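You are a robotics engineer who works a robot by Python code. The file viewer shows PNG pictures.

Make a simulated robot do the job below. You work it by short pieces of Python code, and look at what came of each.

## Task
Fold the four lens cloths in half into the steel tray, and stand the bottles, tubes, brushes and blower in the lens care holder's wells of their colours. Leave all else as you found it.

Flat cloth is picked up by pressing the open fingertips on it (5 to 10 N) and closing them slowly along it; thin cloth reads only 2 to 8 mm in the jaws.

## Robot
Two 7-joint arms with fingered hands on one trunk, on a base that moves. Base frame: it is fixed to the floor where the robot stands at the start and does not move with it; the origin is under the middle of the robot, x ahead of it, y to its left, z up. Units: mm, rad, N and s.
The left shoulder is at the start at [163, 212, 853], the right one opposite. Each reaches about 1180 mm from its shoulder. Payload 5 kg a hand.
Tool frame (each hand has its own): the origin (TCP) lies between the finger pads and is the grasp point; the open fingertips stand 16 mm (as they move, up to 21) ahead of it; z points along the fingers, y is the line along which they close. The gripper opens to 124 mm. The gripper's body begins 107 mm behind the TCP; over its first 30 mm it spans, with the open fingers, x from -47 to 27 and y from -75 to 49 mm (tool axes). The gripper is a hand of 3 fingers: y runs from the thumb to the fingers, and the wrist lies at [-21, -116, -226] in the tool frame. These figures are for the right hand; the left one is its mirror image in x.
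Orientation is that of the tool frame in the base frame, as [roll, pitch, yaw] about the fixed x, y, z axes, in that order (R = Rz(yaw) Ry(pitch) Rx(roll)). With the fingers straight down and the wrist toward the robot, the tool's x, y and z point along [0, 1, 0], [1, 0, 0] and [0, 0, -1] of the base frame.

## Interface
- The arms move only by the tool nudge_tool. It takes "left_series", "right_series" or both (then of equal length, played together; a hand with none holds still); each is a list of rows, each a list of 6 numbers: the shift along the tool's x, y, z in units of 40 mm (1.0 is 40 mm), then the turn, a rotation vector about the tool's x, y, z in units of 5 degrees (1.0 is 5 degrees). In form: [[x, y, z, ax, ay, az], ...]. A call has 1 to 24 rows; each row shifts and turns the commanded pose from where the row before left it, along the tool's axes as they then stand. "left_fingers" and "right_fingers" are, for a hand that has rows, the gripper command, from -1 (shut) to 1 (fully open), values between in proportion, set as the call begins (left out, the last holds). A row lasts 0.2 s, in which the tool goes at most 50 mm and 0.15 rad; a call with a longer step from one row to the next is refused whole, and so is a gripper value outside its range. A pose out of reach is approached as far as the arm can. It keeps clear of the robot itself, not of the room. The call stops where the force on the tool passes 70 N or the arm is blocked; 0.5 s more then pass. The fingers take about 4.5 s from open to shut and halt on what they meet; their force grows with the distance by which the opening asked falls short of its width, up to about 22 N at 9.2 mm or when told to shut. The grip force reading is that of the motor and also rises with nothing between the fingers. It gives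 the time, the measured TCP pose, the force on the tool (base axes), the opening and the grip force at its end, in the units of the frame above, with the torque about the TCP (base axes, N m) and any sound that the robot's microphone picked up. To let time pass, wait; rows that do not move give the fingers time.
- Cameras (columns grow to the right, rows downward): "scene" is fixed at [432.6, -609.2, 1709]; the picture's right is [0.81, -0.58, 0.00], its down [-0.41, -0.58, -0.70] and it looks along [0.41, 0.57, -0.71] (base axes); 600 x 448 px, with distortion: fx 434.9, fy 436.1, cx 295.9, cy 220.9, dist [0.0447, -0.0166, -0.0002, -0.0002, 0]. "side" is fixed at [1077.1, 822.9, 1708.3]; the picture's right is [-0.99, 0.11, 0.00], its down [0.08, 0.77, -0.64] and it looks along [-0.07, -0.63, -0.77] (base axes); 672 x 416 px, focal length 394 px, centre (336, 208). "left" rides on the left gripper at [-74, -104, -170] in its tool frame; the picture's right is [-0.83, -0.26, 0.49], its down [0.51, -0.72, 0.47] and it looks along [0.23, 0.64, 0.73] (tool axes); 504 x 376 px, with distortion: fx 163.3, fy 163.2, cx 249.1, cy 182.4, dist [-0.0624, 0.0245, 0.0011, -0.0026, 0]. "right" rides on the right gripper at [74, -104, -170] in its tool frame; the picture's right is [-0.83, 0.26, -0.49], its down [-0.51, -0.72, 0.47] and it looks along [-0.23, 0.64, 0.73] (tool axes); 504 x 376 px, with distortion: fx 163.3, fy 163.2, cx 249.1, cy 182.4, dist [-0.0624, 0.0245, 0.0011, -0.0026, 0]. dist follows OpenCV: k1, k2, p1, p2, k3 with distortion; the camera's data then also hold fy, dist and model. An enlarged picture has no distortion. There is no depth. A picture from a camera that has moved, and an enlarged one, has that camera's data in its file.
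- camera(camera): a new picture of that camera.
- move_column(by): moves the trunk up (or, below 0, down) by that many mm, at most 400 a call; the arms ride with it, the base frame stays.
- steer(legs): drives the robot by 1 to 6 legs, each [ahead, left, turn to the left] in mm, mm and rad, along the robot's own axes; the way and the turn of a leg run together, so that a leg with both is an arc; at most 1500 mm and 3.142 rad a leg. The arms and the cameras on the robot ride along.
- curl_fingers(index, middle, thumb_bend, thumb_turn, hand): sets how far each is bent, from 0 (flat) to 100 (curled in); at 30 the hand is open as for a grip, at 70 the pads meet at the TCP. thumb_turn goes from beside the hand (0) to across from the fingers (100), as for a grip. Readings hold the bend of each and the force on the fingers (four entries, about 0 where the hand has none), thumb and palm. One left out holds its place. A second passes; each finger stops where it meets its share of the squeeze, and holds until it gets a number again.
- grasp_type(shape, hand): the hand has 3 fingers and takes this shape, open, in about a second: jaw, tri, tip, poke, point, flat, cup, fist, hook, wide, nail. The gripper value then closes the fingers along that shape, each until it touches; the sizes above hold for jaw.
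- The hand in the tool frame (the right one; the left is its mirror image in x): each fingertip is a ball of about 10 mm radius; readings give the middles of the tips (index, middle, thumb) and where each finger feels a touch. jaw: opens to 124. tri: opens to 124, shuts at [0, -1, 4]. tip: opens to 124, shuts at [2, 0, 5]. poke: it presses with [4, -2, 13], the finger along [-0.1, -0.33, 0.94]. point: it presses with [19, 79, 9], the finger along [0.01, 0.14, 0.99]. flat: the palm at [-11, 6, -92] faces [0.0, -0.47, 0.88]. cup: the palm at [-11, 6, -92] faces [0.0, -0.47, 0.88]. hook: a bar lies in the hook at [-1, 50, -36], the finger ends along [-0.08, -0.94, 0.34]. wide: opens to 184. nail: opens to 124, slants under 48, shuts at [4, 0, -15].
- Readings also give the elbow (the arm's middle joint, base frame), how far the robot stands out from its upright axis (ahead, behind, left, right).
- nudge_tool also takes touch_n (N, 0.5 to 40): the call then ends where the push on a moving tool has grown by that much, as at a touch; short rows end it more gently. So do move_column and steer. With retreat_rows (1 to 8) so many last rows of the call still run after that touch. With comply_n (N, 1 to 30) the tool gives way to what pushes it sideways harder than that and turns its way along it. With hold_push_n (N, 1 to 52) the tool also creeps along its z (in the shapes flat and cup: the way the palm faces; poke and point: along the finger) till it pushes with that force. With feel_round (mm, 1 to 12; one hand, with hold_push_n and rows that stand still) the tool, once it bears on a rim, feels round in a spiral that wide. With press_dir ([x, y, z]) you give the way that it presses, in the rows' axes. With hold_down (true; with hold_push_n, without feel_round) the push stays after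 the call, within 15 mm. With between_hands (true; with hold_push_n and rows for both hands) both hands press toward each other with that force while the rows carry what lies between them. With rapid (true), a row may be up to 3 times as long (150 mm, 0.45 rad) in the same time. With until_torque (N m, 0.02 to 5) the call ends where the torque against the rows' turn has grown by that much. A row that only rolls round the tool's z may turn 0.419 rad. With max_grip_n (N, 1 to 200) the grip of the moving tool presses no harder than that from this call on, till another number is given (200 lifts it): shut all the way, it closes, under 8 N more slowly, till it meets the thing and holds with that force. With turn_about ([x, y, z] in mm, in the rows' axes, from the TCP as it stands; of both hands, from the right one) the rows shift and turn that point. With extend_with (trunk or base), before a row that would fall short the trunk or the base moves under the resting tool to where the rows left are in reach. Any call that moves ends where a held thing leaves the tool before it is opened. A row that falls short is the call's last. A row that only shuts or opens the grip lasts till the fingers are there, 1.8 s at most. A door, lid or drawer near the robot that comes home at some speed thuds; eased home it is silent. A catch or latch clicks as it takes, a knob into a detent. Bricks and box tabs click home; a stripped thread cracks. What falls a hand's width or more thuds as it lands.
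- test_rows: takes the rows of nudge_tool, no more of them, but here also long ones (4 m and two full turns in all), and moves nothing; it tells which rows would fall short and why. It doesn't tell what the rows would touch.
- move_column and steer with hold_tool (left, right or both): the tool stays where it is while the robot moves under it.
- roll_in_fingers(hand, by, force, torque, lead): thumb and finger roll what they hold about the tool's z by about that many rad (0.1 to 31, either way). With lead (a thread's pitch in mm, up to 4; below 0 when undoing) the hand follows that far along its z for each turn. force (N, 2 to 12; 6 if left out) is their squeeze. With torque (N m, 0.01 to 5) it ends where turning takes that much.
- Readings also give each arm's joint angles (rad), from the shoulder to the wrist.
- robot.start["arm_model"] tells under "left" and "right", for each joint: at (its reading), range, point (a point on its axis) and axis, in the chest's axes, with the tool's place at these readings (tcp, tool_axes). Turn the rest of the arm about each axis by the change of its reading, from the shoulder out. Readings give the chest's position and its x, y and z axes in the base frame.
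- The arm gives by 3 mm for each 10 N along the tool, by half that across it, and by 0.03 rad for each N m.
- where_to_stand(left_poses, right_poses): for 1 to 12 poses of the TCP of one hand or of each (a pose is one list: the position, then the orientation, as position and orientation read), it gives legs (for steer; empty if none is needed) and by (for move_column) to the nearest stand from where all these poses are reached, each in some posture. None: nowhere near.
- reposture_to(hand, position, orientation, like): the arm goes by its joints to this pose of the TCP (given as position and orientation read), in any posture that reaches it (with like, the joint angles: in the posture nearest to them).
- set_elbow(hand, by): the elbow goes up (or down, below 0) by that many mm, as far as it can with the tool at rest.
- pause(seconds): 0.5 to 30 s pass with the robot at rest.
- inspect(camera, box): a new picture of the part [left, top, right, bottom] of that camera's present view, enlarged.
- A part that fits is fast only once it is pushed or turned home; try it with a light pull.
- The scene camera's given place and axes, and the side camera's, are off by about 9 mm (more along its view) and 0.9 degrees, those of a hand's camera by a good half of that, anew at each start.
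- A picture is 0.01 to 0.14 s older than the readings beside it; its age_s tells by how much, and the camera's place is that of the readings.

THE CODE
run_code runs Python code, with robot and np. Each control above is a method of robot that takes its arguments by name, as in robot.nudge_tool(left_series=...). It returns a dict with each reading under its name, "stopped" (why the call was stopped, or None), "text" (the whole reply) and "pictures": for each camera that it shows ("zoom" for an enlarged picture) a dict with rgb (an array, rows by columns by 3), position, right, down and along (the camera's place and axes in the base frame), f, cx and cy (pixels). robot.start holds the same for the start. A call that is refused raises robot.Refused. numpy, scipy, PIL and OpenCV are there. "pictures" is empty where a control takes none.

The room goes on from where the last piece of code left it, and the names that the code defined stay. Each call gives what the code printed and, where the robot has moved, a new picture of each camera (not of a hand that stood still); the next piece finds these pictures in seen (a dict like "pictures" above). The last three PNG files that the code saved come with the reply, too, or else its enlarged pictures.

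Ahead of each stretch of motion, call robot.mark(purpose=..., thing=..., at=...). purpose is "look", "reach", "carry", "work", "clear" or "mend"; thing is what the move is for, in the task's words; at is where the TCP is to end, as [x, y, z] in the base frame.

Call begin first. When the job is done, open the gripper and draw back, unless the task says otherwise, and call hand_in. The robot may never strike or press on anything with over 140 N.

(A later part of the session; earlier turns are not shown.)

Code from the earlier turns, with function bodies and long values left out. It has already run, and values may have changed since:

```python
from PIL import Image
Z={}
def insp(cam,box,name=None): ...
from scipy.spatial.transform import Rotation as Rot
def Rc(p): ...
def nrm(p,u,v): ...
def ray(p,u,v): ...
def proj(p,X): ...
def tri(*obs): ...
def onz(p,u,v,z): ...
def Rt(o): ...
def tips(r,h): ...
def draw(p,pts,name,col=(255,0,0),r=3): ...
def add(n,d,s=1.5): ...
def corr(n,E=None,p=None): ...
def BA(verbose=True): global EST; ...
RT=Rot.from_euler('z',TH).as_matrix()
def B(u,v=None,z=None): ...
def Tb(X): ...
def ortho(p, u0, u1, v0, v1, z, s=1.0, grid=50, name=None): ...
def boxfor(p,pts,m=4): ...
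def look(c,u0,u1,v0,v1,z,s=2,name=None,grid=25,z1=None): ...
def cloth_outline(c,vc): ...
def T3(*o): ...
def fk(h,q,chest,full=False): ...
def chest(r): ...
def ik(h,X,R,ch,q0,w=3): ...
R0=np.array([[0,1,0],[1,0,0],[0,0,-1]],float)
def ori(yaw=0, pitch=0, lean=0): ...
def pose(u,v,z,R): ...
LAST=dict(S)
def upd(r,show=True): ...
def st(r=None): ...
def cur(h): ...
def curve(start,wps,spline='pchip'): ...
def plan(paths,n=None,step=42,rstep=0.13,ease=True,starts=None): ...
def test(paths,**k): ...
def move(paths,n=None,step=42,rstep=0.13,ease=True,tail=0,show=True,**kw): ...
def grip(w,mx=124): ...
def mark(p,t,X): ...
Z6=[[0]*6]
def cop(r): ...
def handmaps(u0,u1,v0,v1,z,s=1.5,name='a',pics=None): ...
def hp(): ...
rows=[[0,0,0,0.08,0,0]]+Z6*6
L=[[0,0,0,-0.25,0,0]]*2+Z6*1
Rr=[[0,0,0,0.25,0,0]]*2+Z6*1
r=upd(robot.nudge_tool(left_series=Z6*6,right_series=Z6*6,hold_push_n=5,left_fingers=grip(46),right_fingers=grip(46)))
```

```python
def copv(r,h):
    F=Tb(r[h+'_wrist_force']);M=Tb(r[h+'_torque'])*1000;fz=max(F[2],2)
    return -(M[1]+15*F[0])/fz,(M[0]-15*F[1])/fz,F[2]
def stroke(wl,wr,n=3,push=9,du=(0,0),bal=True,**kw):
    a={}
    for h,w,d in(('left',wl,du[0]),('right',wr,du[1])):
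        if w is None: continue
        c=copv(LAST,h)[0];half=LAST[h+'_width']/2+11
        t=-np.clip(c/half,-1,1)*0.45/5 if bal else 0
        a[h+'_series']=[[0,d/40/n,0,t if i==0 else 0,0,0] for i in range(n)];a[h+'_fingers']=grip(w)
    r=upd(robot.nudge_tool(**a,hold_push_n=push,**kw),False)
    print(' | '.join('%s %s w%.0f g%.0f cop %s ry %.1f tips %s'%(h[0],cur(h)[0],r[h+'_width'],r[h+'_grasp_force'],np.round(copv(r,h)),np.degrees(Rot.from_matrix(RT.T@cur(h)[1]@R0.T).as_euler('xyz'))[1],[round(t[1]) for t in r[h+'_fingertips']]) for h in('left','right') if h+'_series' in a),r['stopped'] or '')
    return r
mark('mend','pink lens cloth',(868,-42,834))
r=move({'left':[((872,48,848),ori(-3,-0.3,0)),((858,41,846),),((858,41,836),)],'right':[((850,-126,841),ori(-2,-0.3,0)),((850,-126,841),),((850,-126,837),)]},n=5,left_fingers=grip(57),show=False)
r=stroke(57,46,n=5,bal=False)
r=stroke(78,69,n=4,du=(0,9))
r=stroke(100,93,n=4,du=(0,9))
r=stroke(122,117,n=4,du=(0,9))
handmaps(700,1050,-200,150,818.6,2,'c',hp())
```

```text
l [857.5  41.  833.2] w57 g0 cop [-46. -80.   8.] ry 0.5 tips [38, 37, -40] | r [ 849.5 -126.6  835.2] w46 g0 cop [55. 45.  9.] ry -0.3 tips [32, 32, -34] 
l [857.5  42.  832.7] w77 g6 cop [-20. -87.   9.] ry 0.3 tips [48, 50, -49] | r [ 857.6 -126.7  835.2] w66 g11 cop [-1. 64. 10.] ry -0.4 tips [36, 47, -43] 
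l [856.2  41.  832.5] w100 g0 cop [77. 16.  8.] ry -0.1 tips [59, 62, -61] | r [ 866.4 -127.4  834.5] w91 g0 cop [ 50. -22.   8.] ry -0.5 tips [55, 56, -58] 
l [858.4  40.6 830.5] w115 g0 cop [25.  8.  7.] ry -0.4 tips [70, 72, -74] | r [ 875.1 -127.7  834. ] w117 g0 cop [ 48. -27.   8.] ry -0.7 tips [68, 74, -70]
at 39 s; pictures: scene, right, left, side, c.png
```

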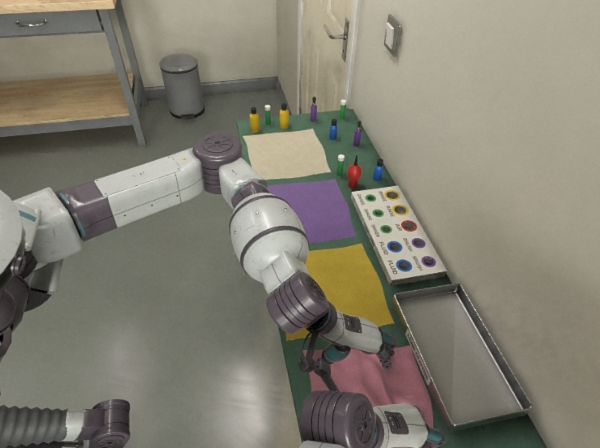

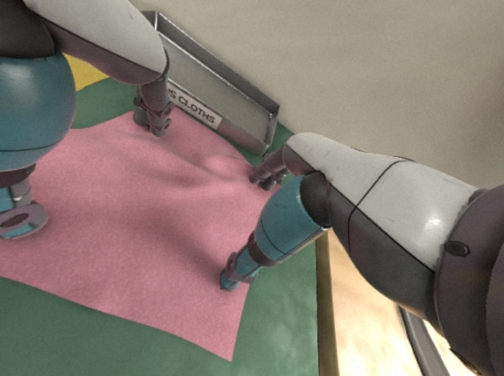

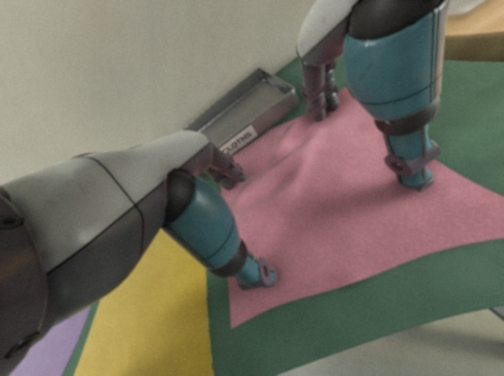

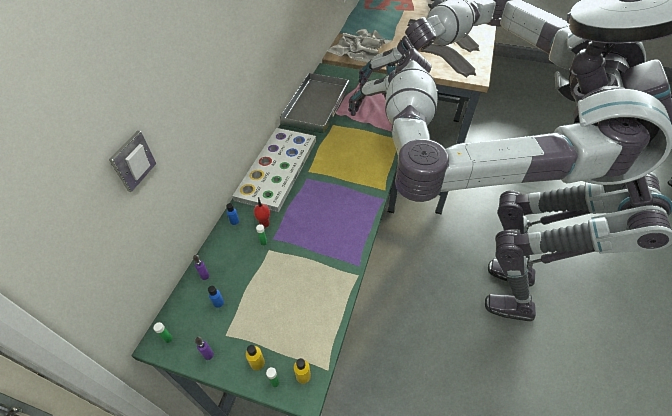

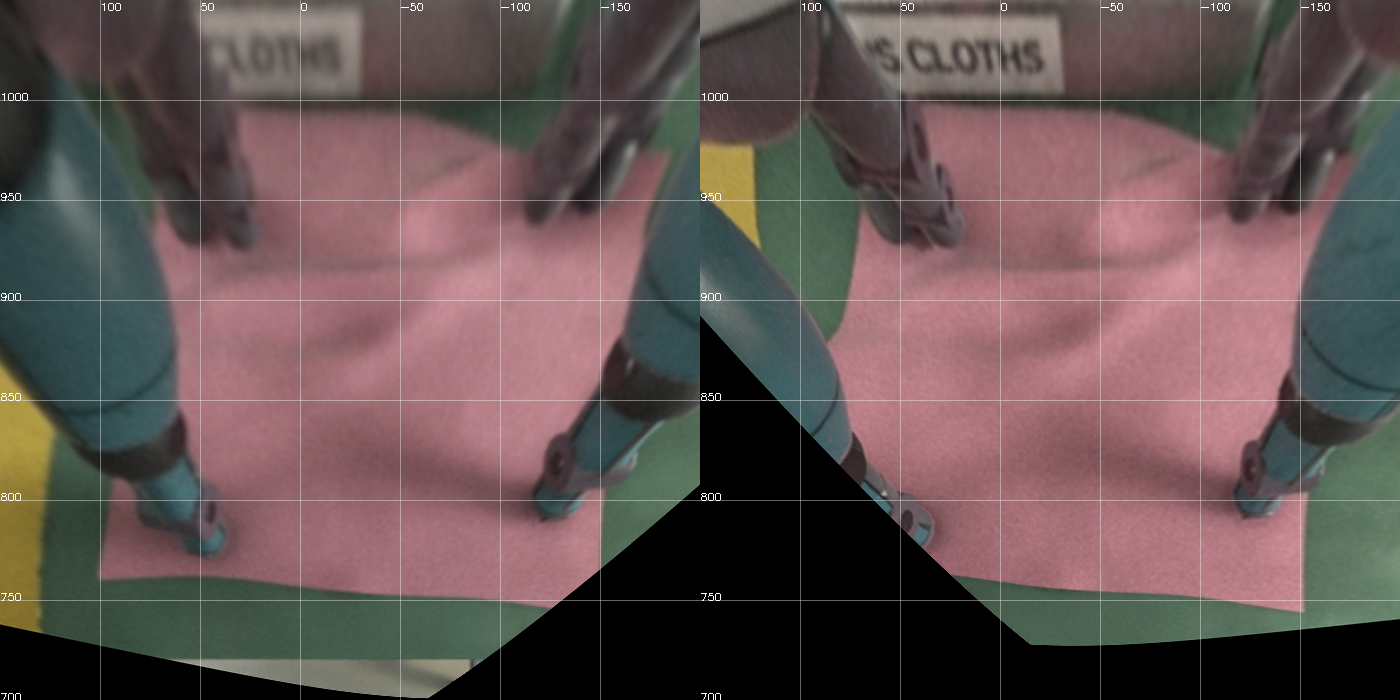

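```python
def strip(u0=720,u1=1020,v0=-200,v1=130,z=818.6,s=1.3):
    P_=hp();return np.hstack([ortho(corr('l',p=P_['left']),u0,u1,v0,v1,z,s),ortho(corr('r',p=P_['right']),u0,u1,v0,v1,z,s)])
r=move({'left':[((862,45,845),ori(-6,0,0)),((879,51,846),ori(-9,0,0)),((879,51,836),)],'right':[((872,-131,847),ori(-2,0,0)),((860,-135,848),ori(-1,0,0)),((860,-135,838),)]},n=8,left_fingers=grip(76),right_fingers=grip(76),show=False)
mark('work','pink lens cloth',(870,-42,833))
r=stroke(76,76,n=5,bal=False);ims=[strip()]
r=stroke(64,64);ims.append(strip())
r=stroke(52,52);ims.append(strip())
Image.fromarray(np.vstack(ims)).save('c.png')
insp('left',[320,80,490,210],'a');insp('right',[20,80,190,210],'b');
```

```text
l [879.4  51.5 832.8] w76 g0 cop [47.  3.  9.] ry 0.0 tips [47, 47, -49] | r [ 862.5 -134.9  835.1] w75 g0 cop [ 22. -13.   8.] ry -0.3 tips [47, 47, -49] 
l [878.3  50.9 832.6] w44 g6 cop [-10.   4.   2.] ry 0.4 tips [26, 33, -29] | r [ 863.6 -135.4  835.3] w65 g0 cop [ -5. -21.   3.] ry -0.2 tips [46, 42, -44] stopped in row 3 (right hand): the held thing left the tool; the commanded pose is now the measured one
l [877.2  50.9 833.2] w54 g0 cop [ 23. -25.   2.] ry 0.3 tips [37, 36, -37] | r [ 861.6 -134.6  835.1] w53 g16 cop [-44.   3.  10.] ry 0.1 tips [33, 33, -40]
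at 48 s; pictures: scene, right, left, side, c.png, a.png, b.png
```

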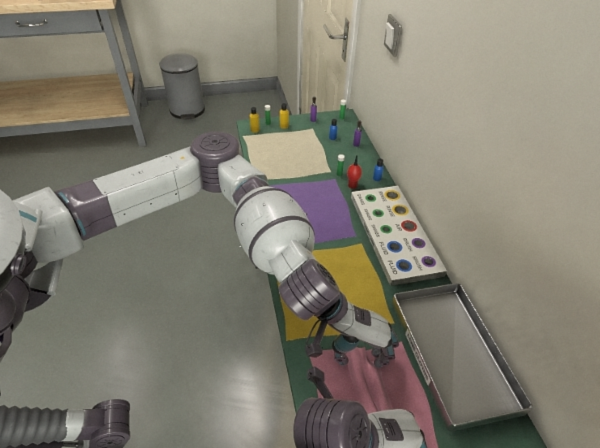

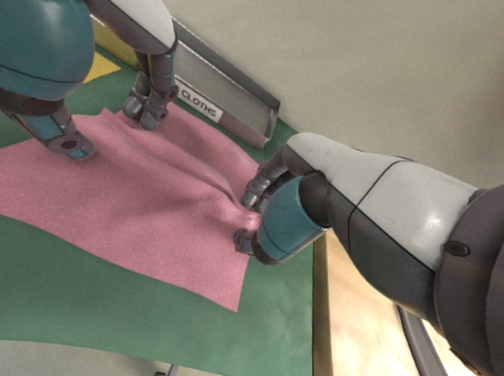

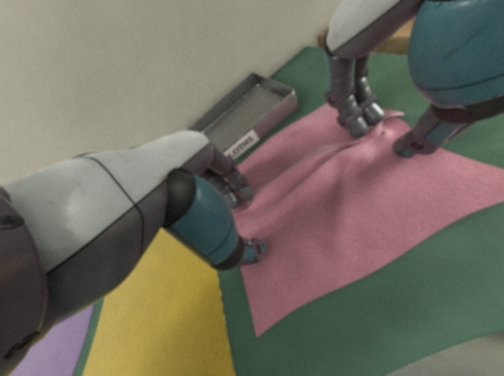

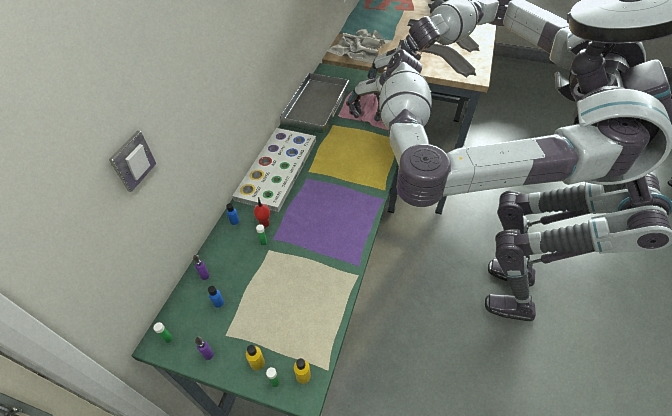

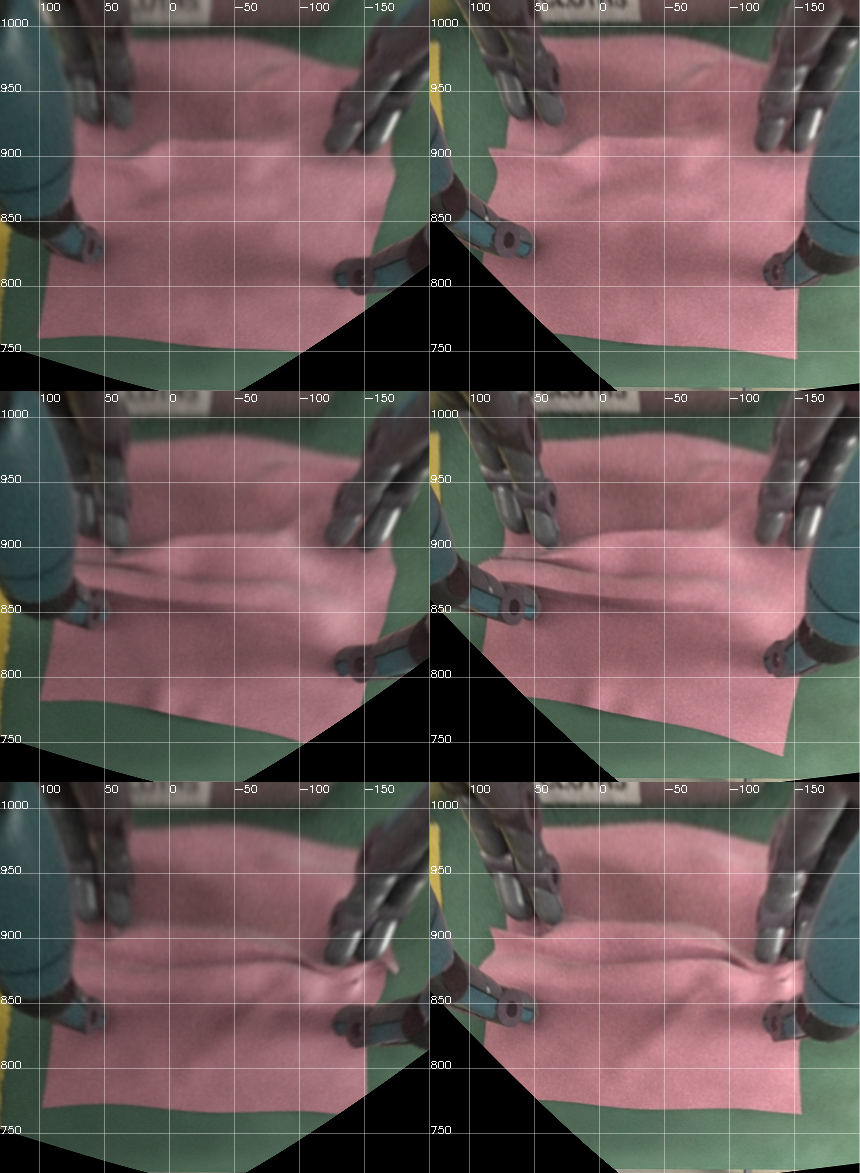

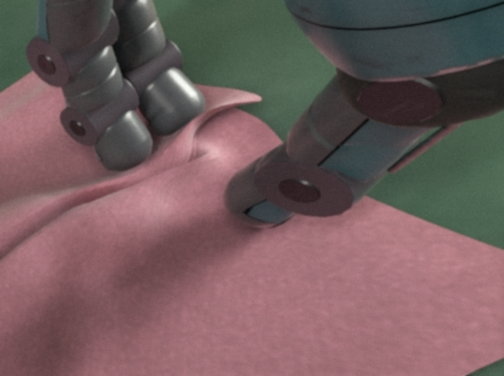

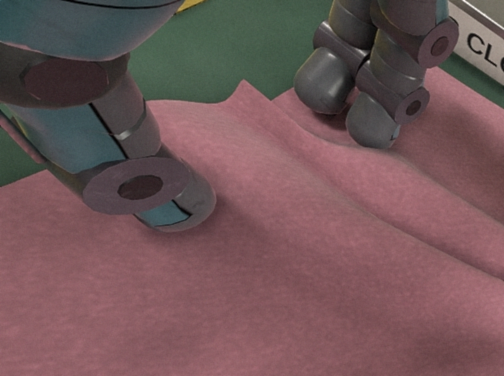

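```python
r=stroke(0,0,n=14,push=7,bal=False)
print(r['left_fingertips'],r['right_fingertips'])
Image.fromarray(strip(s=2)).save('c.png')
insp('left',[340,85,460,175],'a');insp('right',[50,85,170,175],'b');
```

```text
l [877.4  49.6 832.5] w0 g22 cop [-15.  -0.   6.] ry 0.5 tips [-2, -1, -19] | r [ 863.1 -134.7  835.7] w2 g22 cop [-6.  5.  7.] ry -0.4 tips [10, 4, -8] 
[[-4.6, -1.7, 4.1], [15.0, -1.1, 2.6], [1.4, -18.8, 3.4]] [[7.2, 9.6, 5.5], [-14.9, 4.4, 3.4], [2.1, -8.2, 2.2]]
at 54 s; pictures: scene, right, left, side, c.png, a.png, b.png
```

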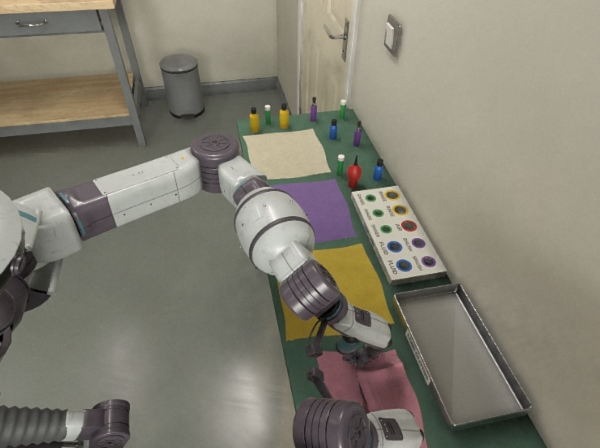

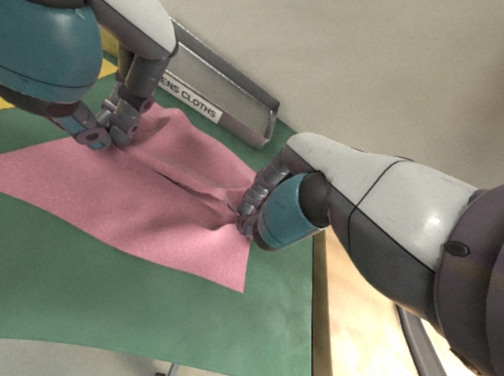

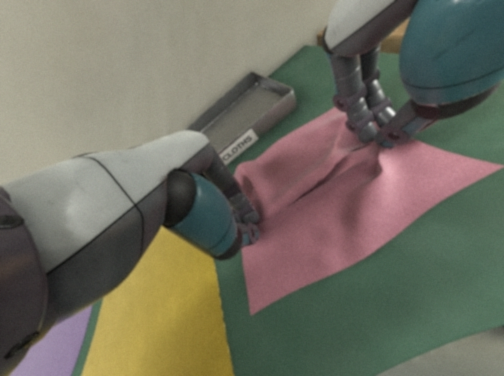

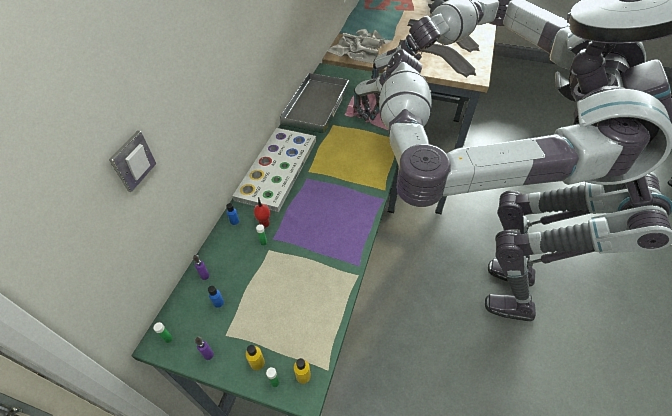

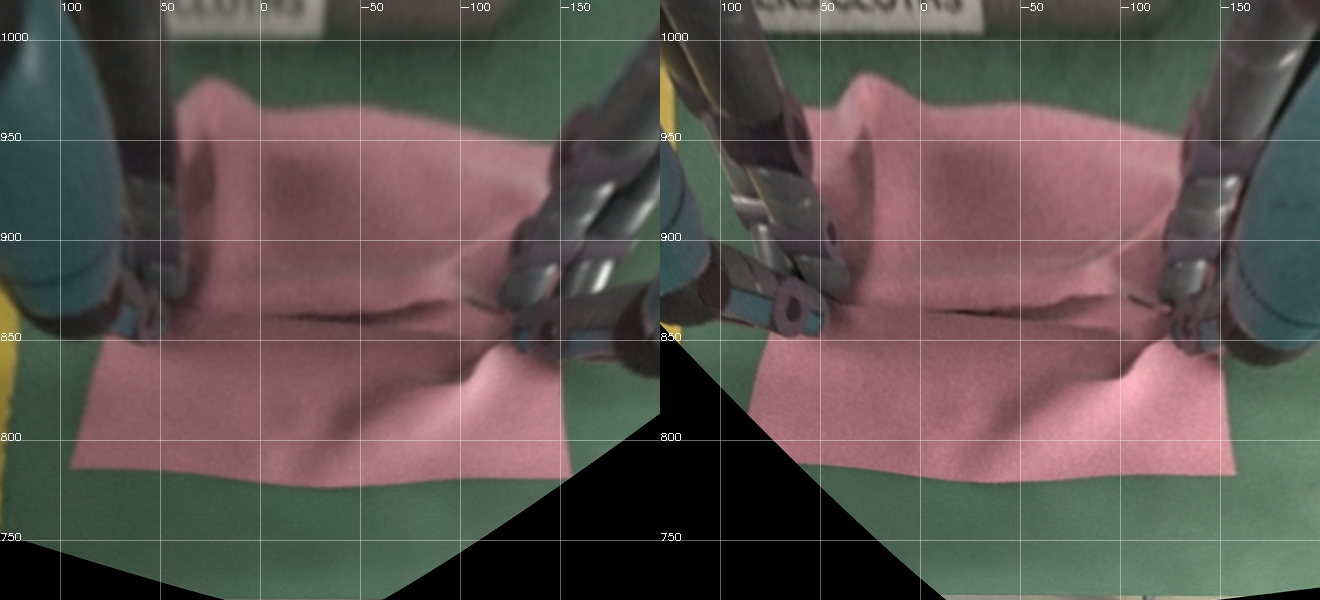

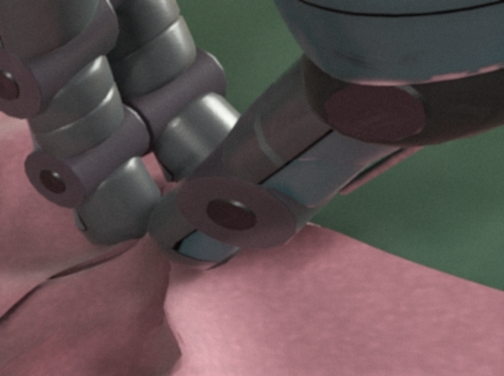

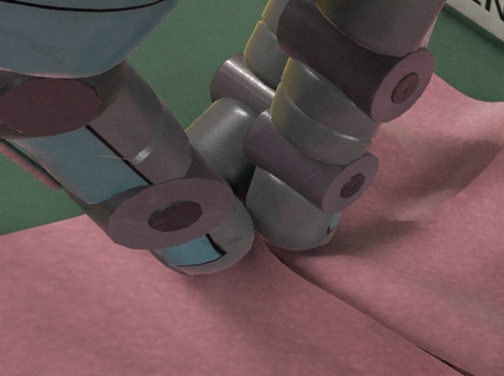

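```python
mark('carry','pink lens cloth',(870,-42,985))
r=move({'left':[((877,50,862),)],'right':[((863,-135,864),)]},n=6)
print(r['left_fingertips'],r['right_fingertips'])
insp('left',[320,85,480,205],'a');insp('right',[30,85,190,205],'b');
```

```text
["left joints allow a turn about the tool's z of: [3.84, -2.443]", "right joints allow a turn about the tool's z of: [5.411, -0.698]"]
l [878.5  51.2 858.8] rot [ 0.1  0.4 -8.6] w 0.0 g 21.9 F [ 0.  -0.3  0. ] ff [0.1, 0.0, 0.0, 0.0, 0.0, 0.1] elb [ 638.  511. 1051.] q [2.18, 0.56, -1.48, 1.91, 0.96, -1.42, 1.22]
r [ 862.9 -135.2  860.8] rot [-0.1 -0.1 -1.1] w 1.5 g 22.0 F [0.2 0.7 0.3] ff [0.0, 0.0, 0.0, 0.0, 0.1, 0.0] elb [ 496. -517. 1039.] q [2.11, 1.0, -1.39, 2.06, -2.15, 1.37, -2.05]
t 55.9 base [109.   79.9] -0.434 chest [ 195.3   79.2 1077.6]
[[-5.1, -0.1, 3.4], [15.0, -1.1, 2.6], [2.8, -19.7, 3.1]] [[7.2, 9.6, 5.5], [-14.9, 4.4, 3.4], [2.1, -8.2, 2.2]]
at 58 s; pictures: scene, right, left, side, a.png, b.png
```

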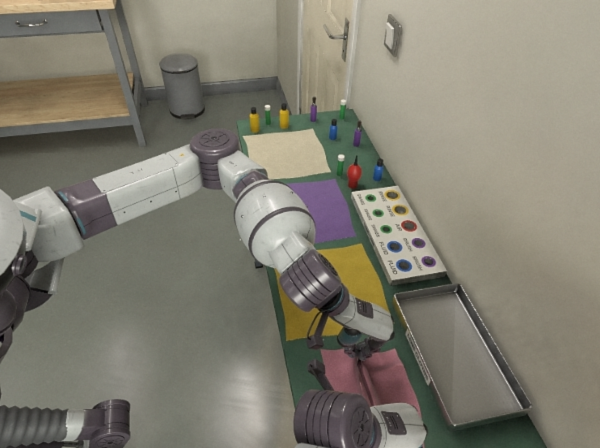

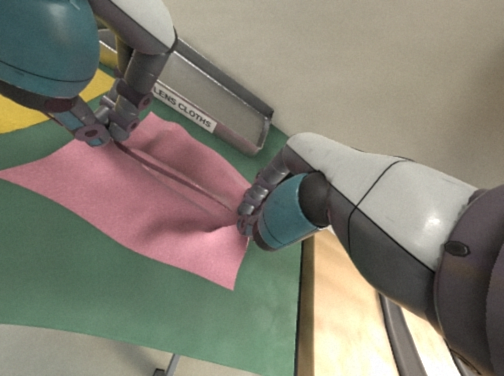

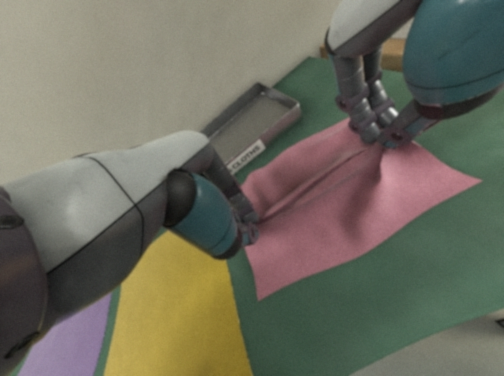

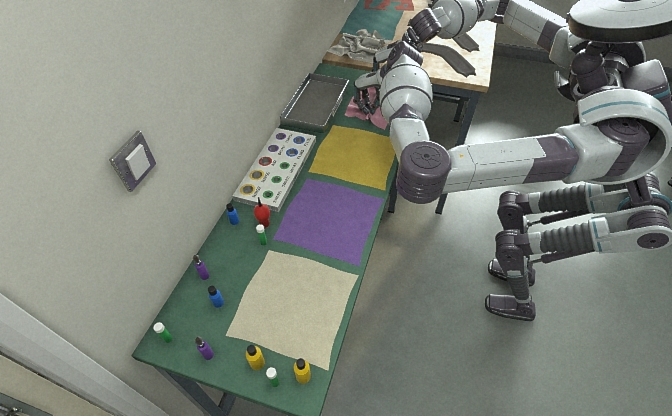

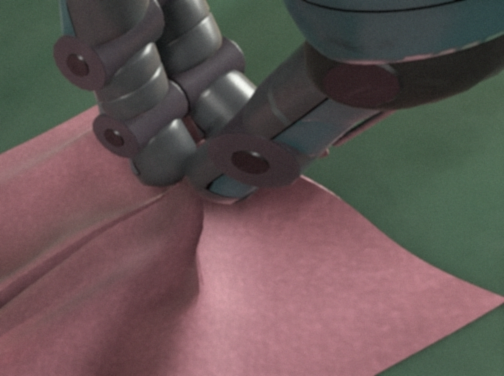

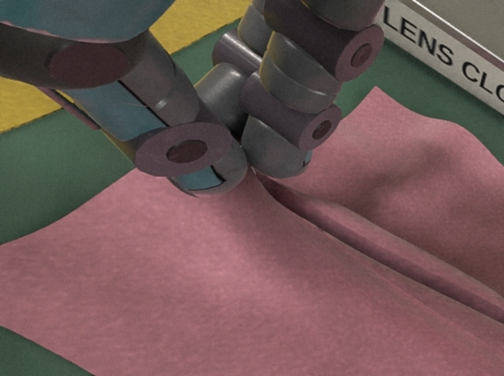

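```python
r=move({'left':[((885,55,930),ori(-7,3,0)),((905,70,985),ori(-4,10,0))],'right':[((878,-131,930),ori(1,3,0)),((903,-117,985),ori(4,10,0))]},n=10)
print(r['left_fingertips'],r['right_fingertips'])
insp('left',[230,85,470,300],'l6');insp('right',[30,85,270,300],'r6');insp('side',[320,60,430,150],'d6');
```

```text
["left joints allow a turn about the tool's z of: [3.84, -1.92]", "right joints allow a turn about the tool's z of: [5.411, -0.524]"]
l [905.7  70.1 984.7] rot [  0.1 -10.   -4.1] w 0.0 g 22.1 F [-0.1 -1.2  0. ] ff [0.1, 0.0, 0.0, 0.0, 0.0, 0.1] elb [ 632.  521. 1111.] q [2.32, 0.58, -1.42, 1.92, 0.93, -1.48, 1.26]
r [ 903.3 -117.   985.1] rot [-0.  -9.8  4.2] w 1.3 g 21.9 F [0.1 0.5 0.3] ff [0.0, 0.0, 0.1, 0.0, 0.0, 0.0] elb [ 512. -505. 1078.] q [2.23, 0.96, -1.31, 2.0, -2.12, 1.34, -2.16]
t 63.6 base [109.   79.9] -0.434 chest [ 195.6   79.  1076.9]
[[-5.5, 0.1, 3.5], [14.4, -1.6, 3.2], [2.3, -19.0, 3.3]] [[7.2, 9.6, 5.5], [-14.9, 4.4, 3.4], [2.1, -8.2, 2.2]]
at 66 s; pictures: scene, right, left, side, l6.png, r6.png, d6.png
```

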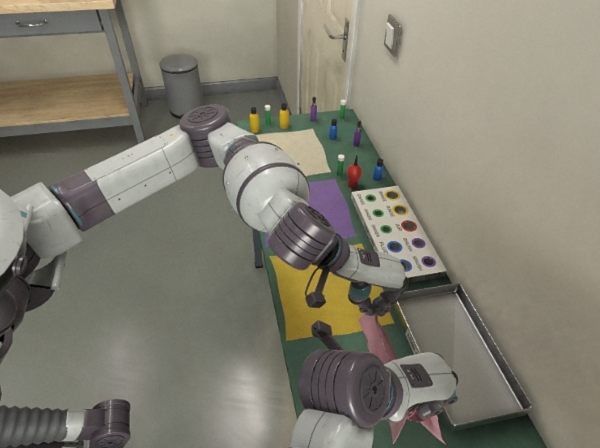

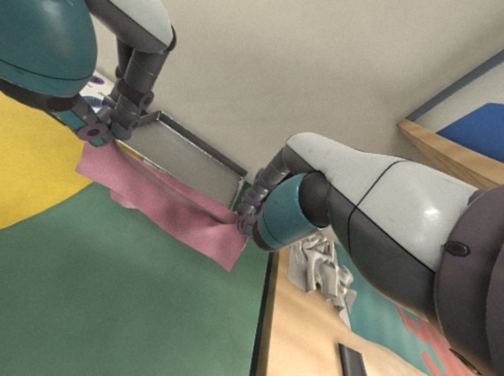

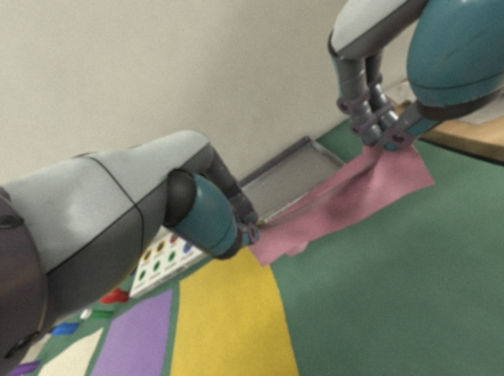

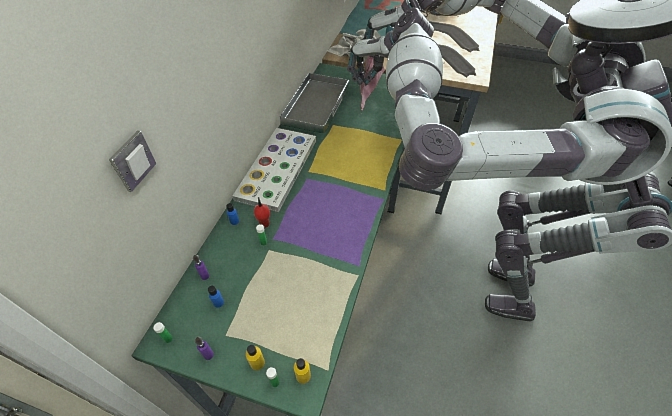

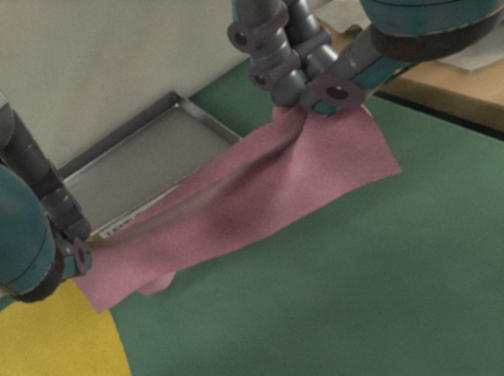

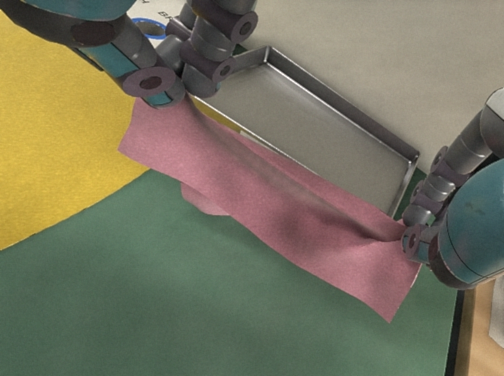

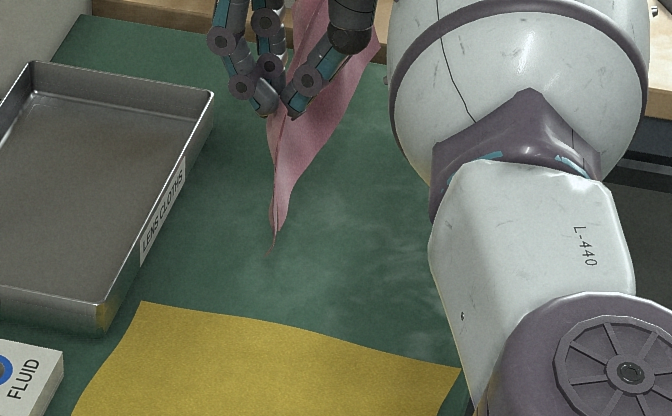

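```python
print('near L',T3(('l6',100,312),('r6',119,149)),'near R',T3(('l6',402,170),('r6',391,322)))
print('far bump',T3(('l6',150,294),('r6',192,207)))
print(Tb(tips(LAST,'left')),Tb(tips(LAST,'right')))
insp('scene',[340,290,470,448],'s6');insp('side',[345,65,395,120],'d7');
```

```text
near L (array([883.3, 102.1, 894. ]), [1.1, 1.1]) near R (array([ 869.4, -150.3,  891.7]), [1.4, 1.4])
far bump (array([920.1,  74. , 789.1]), [0.7, 0.7])
[[906.   64.6 981.3]
 [905.7  84.5 981.3]
 [887.8  73.7 978.2]] [[ 913.2 -109.1  981.3]
 [ 909.3 -131.5  982.5]
 [ 895.5 -115.5  981.5]]
at 70 s; pictures: s6.png, d7.png
```

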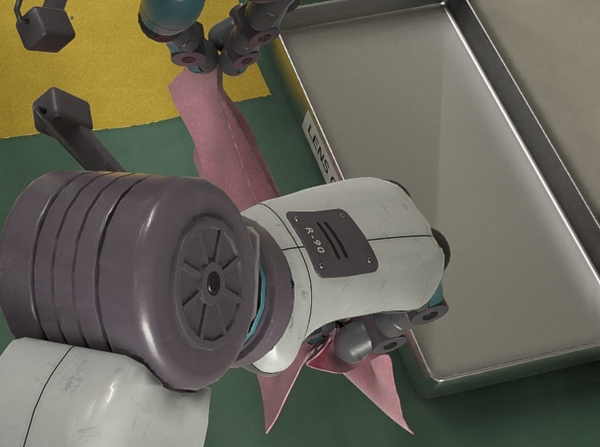

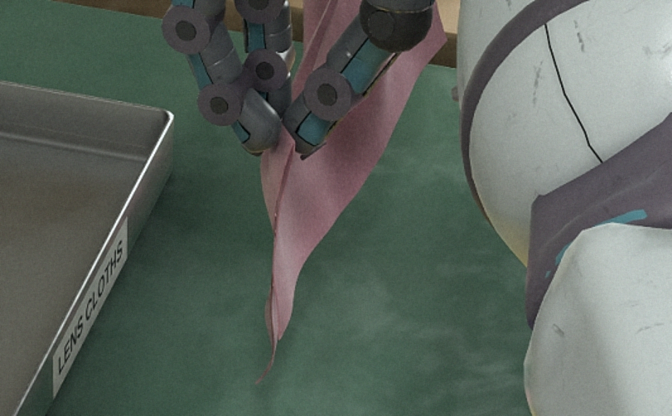

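```python
def onv(n,u,v,vv):
    o,d=ray(corr(n),u,v);o=Tb(o);d=Tb(d);return o+d*(vv-o[1])/d[1]
for vv in(80,95,105): print(vv,onv('d7',258,383,vv),onv('d7',278,342,vv))
print('scene near R',T3(('s6',267,434),('l6',402,170),('r6',391,322)))
for vv in(-140,-150,-160): print(vv,onv('s6',413,433,vv),onv('s6',307,364,vv),onv('s6',332,330,vv))
insp('scene',[385,395,455,448],'a');insp('left',[240,220,330,290],'b');insp('right',[85,160,175,230],'c');
```

```text
80 [904.2  80.  850.1] [895.7  80.  875.1]
95 [900.5  95.  861.7] [892.2  95.  886.3]
105 [898.1 105.  869.4] [889.8 105.  893.8]
scene near R (array([ 869.7, -147.8,  896.2]), [4.1, 3.4, 1.2])
-140 [ 998.1 -140.   800.8] [ 885.  -140.   982.9] [ 890.4 -140.  1027.4]
-150 [ 982.7 -150.   840.4] [ 874.7 -150.  1014.5] [ 879.8 -150.  1057. ]
-160 [ 967.4 -160.   880. ] [ 864.3 -160.  1046.1] [ 869.2 -160.  1086.7]
at 75 s; pictures: a.png, b.png, c.png
```

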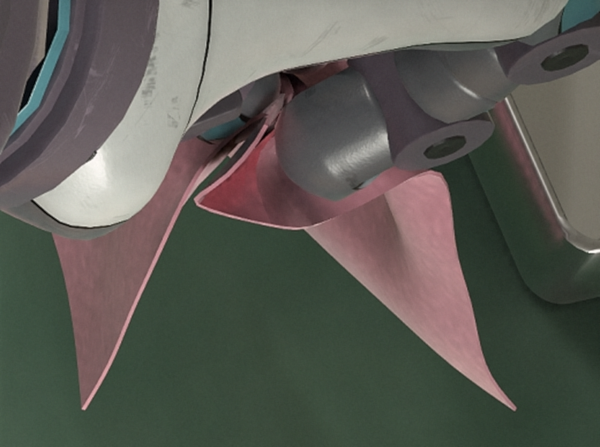

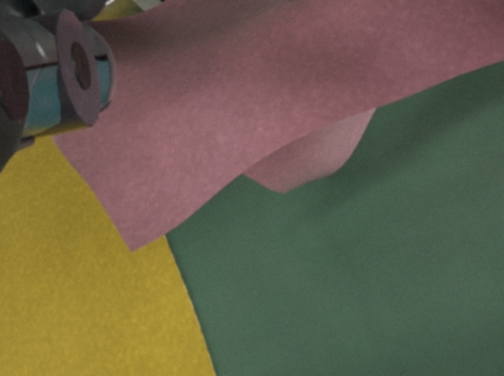

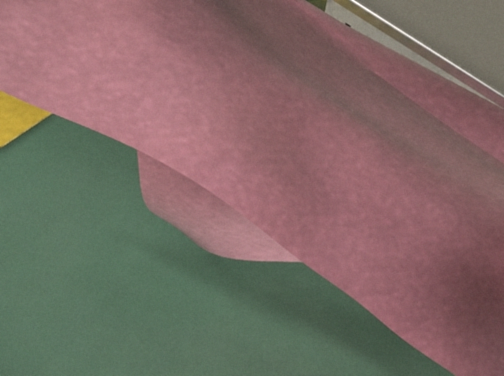

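```python
Z['l7']=insp('left',[240,220,330,290]);Z['r7']=insp('right',[85,160,175,230])
print(T3(('l7',283,192),('r7',148,208)),T3(('l7',340,170),('r7',235,259)),T3(('l7',132,251),('r6',119,149)))
insp('side',[350,45,400,115],'a');insp('scene',[350,300,410,370],'b');
```

```text
(array([899.5,  67.8, 836.6]), [1.2, 1.2]) (array([916.4,  52.3, 793.9]), [2.5, 2.5]) (array([887.3, 109.5, 882.5]), [2.6, 2.6])
at 80 s; pictures: a.png, b.png
```

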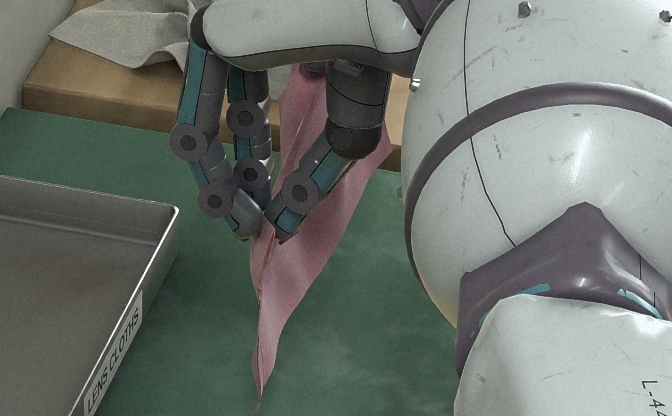

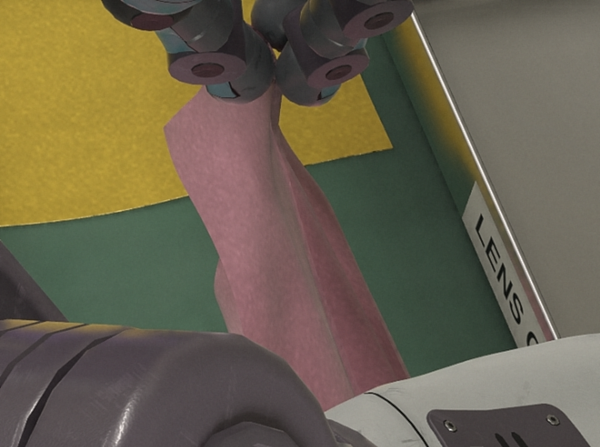

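```python
def both(wps,vc,half=93.5,yaw=4):
    return {h:[((w[0],(w[3] if len(w)>3 else vc)+s*half,w[1]),ori(-s*yaw,w[2],0)) for w in wps] for h,s in(('left',1),('right',-1))}
pa=both([(935,975,5),(890,938,0),(800,922,0),(706,914,-3),(700,870,-3),(728,840,0)],-30)
test(pa,step=24)
mark('mend','pink lens cloth',(728,-30,840))
r=move(both([(935,975,5),(890,938,0),(800,922,0),(706,914,-3)],-30),step=24)
```

```text
17 rows: every row is in reach
left fingertips at the last pose, as now bent (base frame): [[685.0, -249.0, 837.0], [693.0, -231.0, 838.0], [672.0, -234.0, 837.0]]
right fingertips at the last pose, as now bent (base frame): [[623.0, -411.0, 834.0], [610.0, -431.0, 836.0], [604.0, -410.0, 837.0]]
["left joints allow a turn about the tool's z of: [4.363, -1.745]", "right joints allow a turn about the tool's z of: [5.236, -0.698]"]
l [705.7  63.6 914.1] rot [-0.1  3.  -3.9] w 0.0 g 21.8 F [ 0.2 -0.2  0. ] ff [0.0, 0.0, 0.0, 0.0, 0.1, 0.1] elb [ 627.  531. 1088.] q [2.26, 0.6, -1.41, 2.29, 1.12, -1.7, 1.56]
r [ 706.1 -123.1  912.7] rot [0.1 2.7 4.1] w 1.3 g 21.9 F [-0.2  0.6  0.1] ff [0.0, 0.0, 0.0, 0.0, 0.0, 0.1] elb [ 436. -556. 1068.] q [2.19, 1.15, -1.32, 2.4, -1.96, 1.49, -1.97]
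t 86.4 base [109.   79.9] -0.434 chest [ 195.7   79.1 1077.1]
at 87 s; pictures: scene, right, left, side
```

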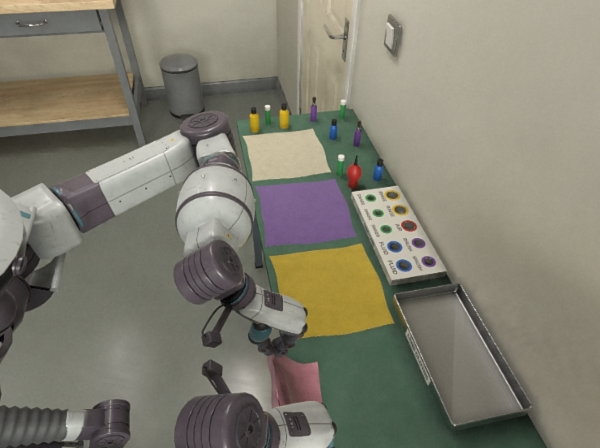

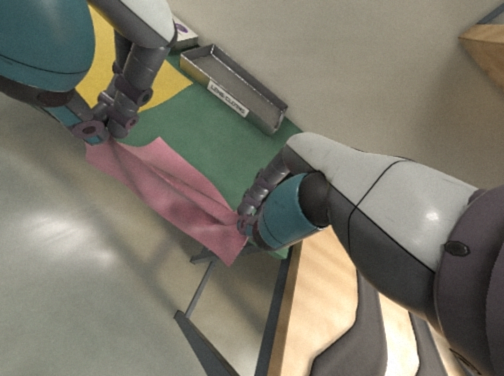

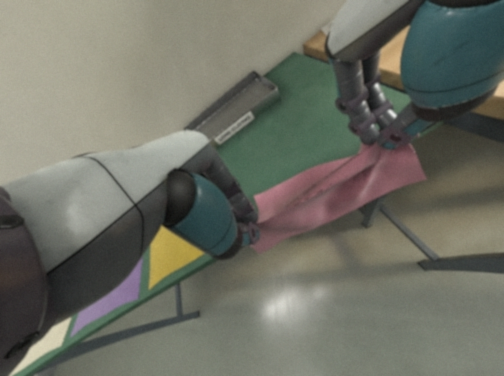

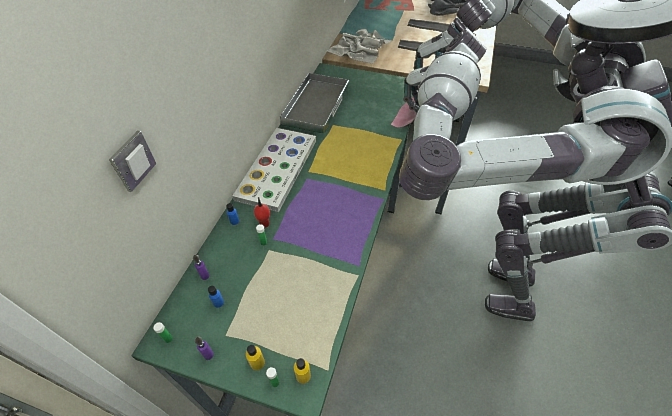

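```python
r=move(both([(700,875,-3),(712,848,-1),(735,841,0)],-30),step=20)
handmaps(680,950,-200,150,818.6,2,'c',hp());insp('scene',[240,330,370,448],'a');
```

```text
["left joints allow a turn about the tool's z of: [4.363, -1.396]", "right joints allow a turn about the tool's z of: [5.236, -0.698]"]
l [734.1  63.1 841.9] rot [ 0.2  0.2 -3.9] w 0.0 g 22.2 F [-0.1 -0.2  0. ] ff [0.0, 0.1, 0.0, 0.0, 0.0, 0.1] elb [ 625.  534. 1050.] q [2.17, 0.61, -1.52, 2.27, 0.92, -1.62, 1.56]
r [ 734.6 -123.7  842.2] rot [-0.1  0.2  3.7] w 1.3 g 22.2 F [-0.7  0.4  0.8] ff [0.0, 0.0, 0.0, 0.0, 0.0, 0.1] elb [ 438. -554. 1036.] q [2.06, 1.14, -1.39, 2.38, -2.18, 1.39, -1.95]
t 89.8 base [109.   79.9] -0.434 chest [ 195.    78.8 1078.1]
at 90 s; pictures: scene, right, left, side, c.png, a.png
```

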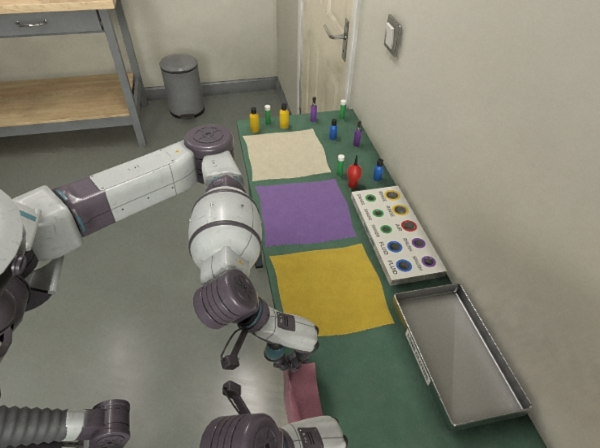

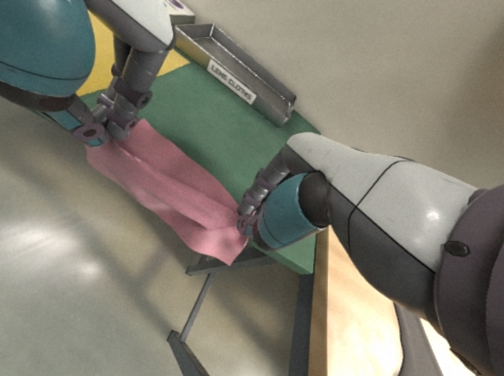

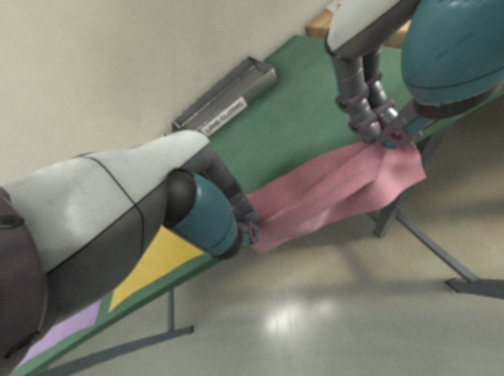

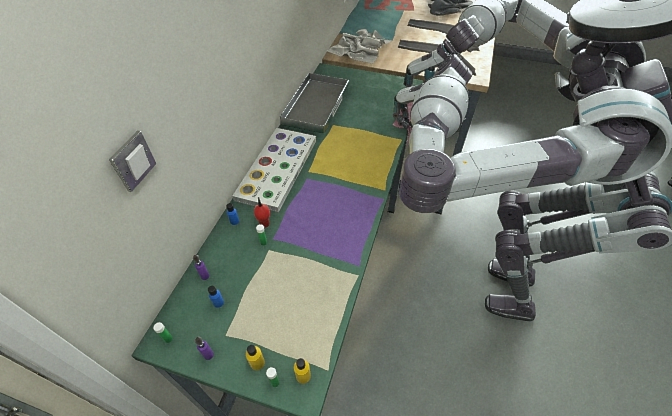

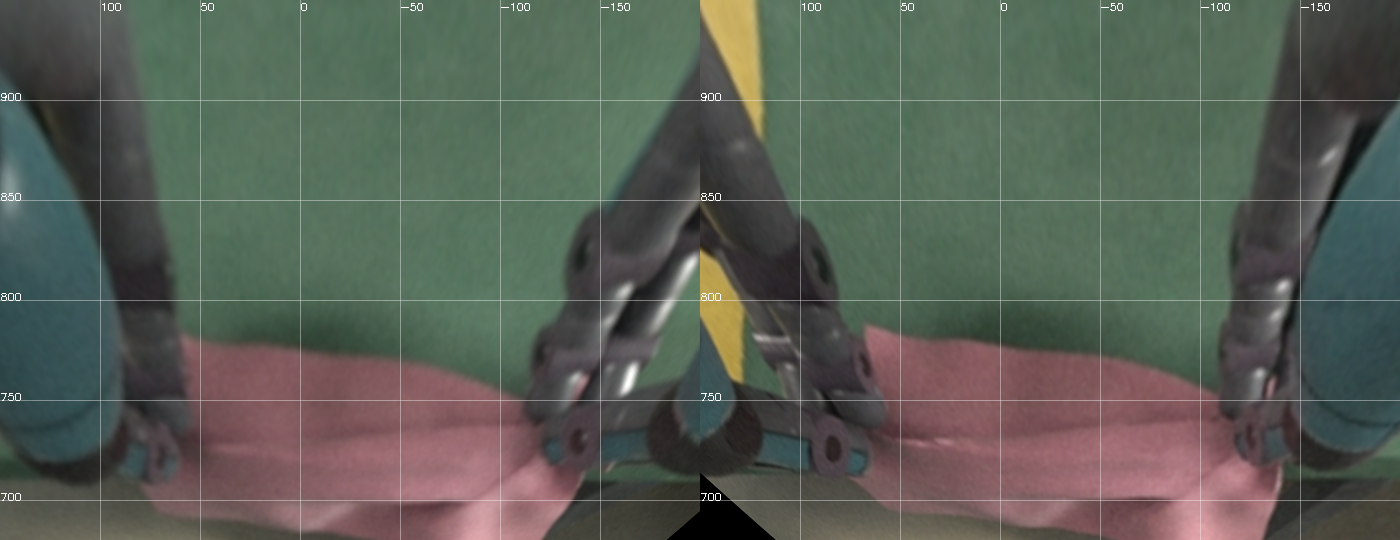

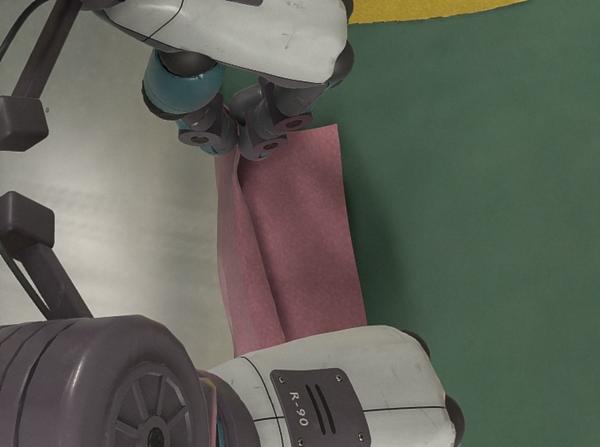

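```python
r=move({'left':[((738,63.5,880),ori(-4,0,0)),((750,63.5,908),)],'right':[((742,-123.5,885),ori(4,0,0)),((768,-123.5,915),)]},step=22)
handmaps(680,950,-200,150,818.6,2,'c',hp());insp('scene',[240,330,370,448],'a');
```

```text
["left joints allow a turn about the tool's z of: [4.363, -0.873]", "right joints allow a turn about the tool's z of: [5.411, -0.698]"]
l [749.6  63.7 907.4] rot [ 0.2  0.2 -3.9] w 0.0 g 22.3 F [ 0.1 -0.7 -0.2] ff [0.0, 0.1, 0.1, 0.0, 0.0, 0.0] elb [ 627.  532. 1083.] q [2.25, 0.61, -1.44, 2.22, 1.04, -1.65, 1.5]
r [ 768.2 -123.   914.8] rot [-0.1  0.1  4.2] w 1.3 g 21.6 F [-0.3  1.2  0. ] ff [0.0, 0.0, 0.0, 0.0, 0.1, 0.0] elb [ 459. -542. 1063.] q [2.17, 1.09, -1.33, 2.28, -2.03, 1.44, -2.04]
t 92.1 base [109.   79.9] -0.434 chest [ 195.2   79.1 1078.2]
at 92 s; pictures: scene, right, left, side, c.png, a.png
```

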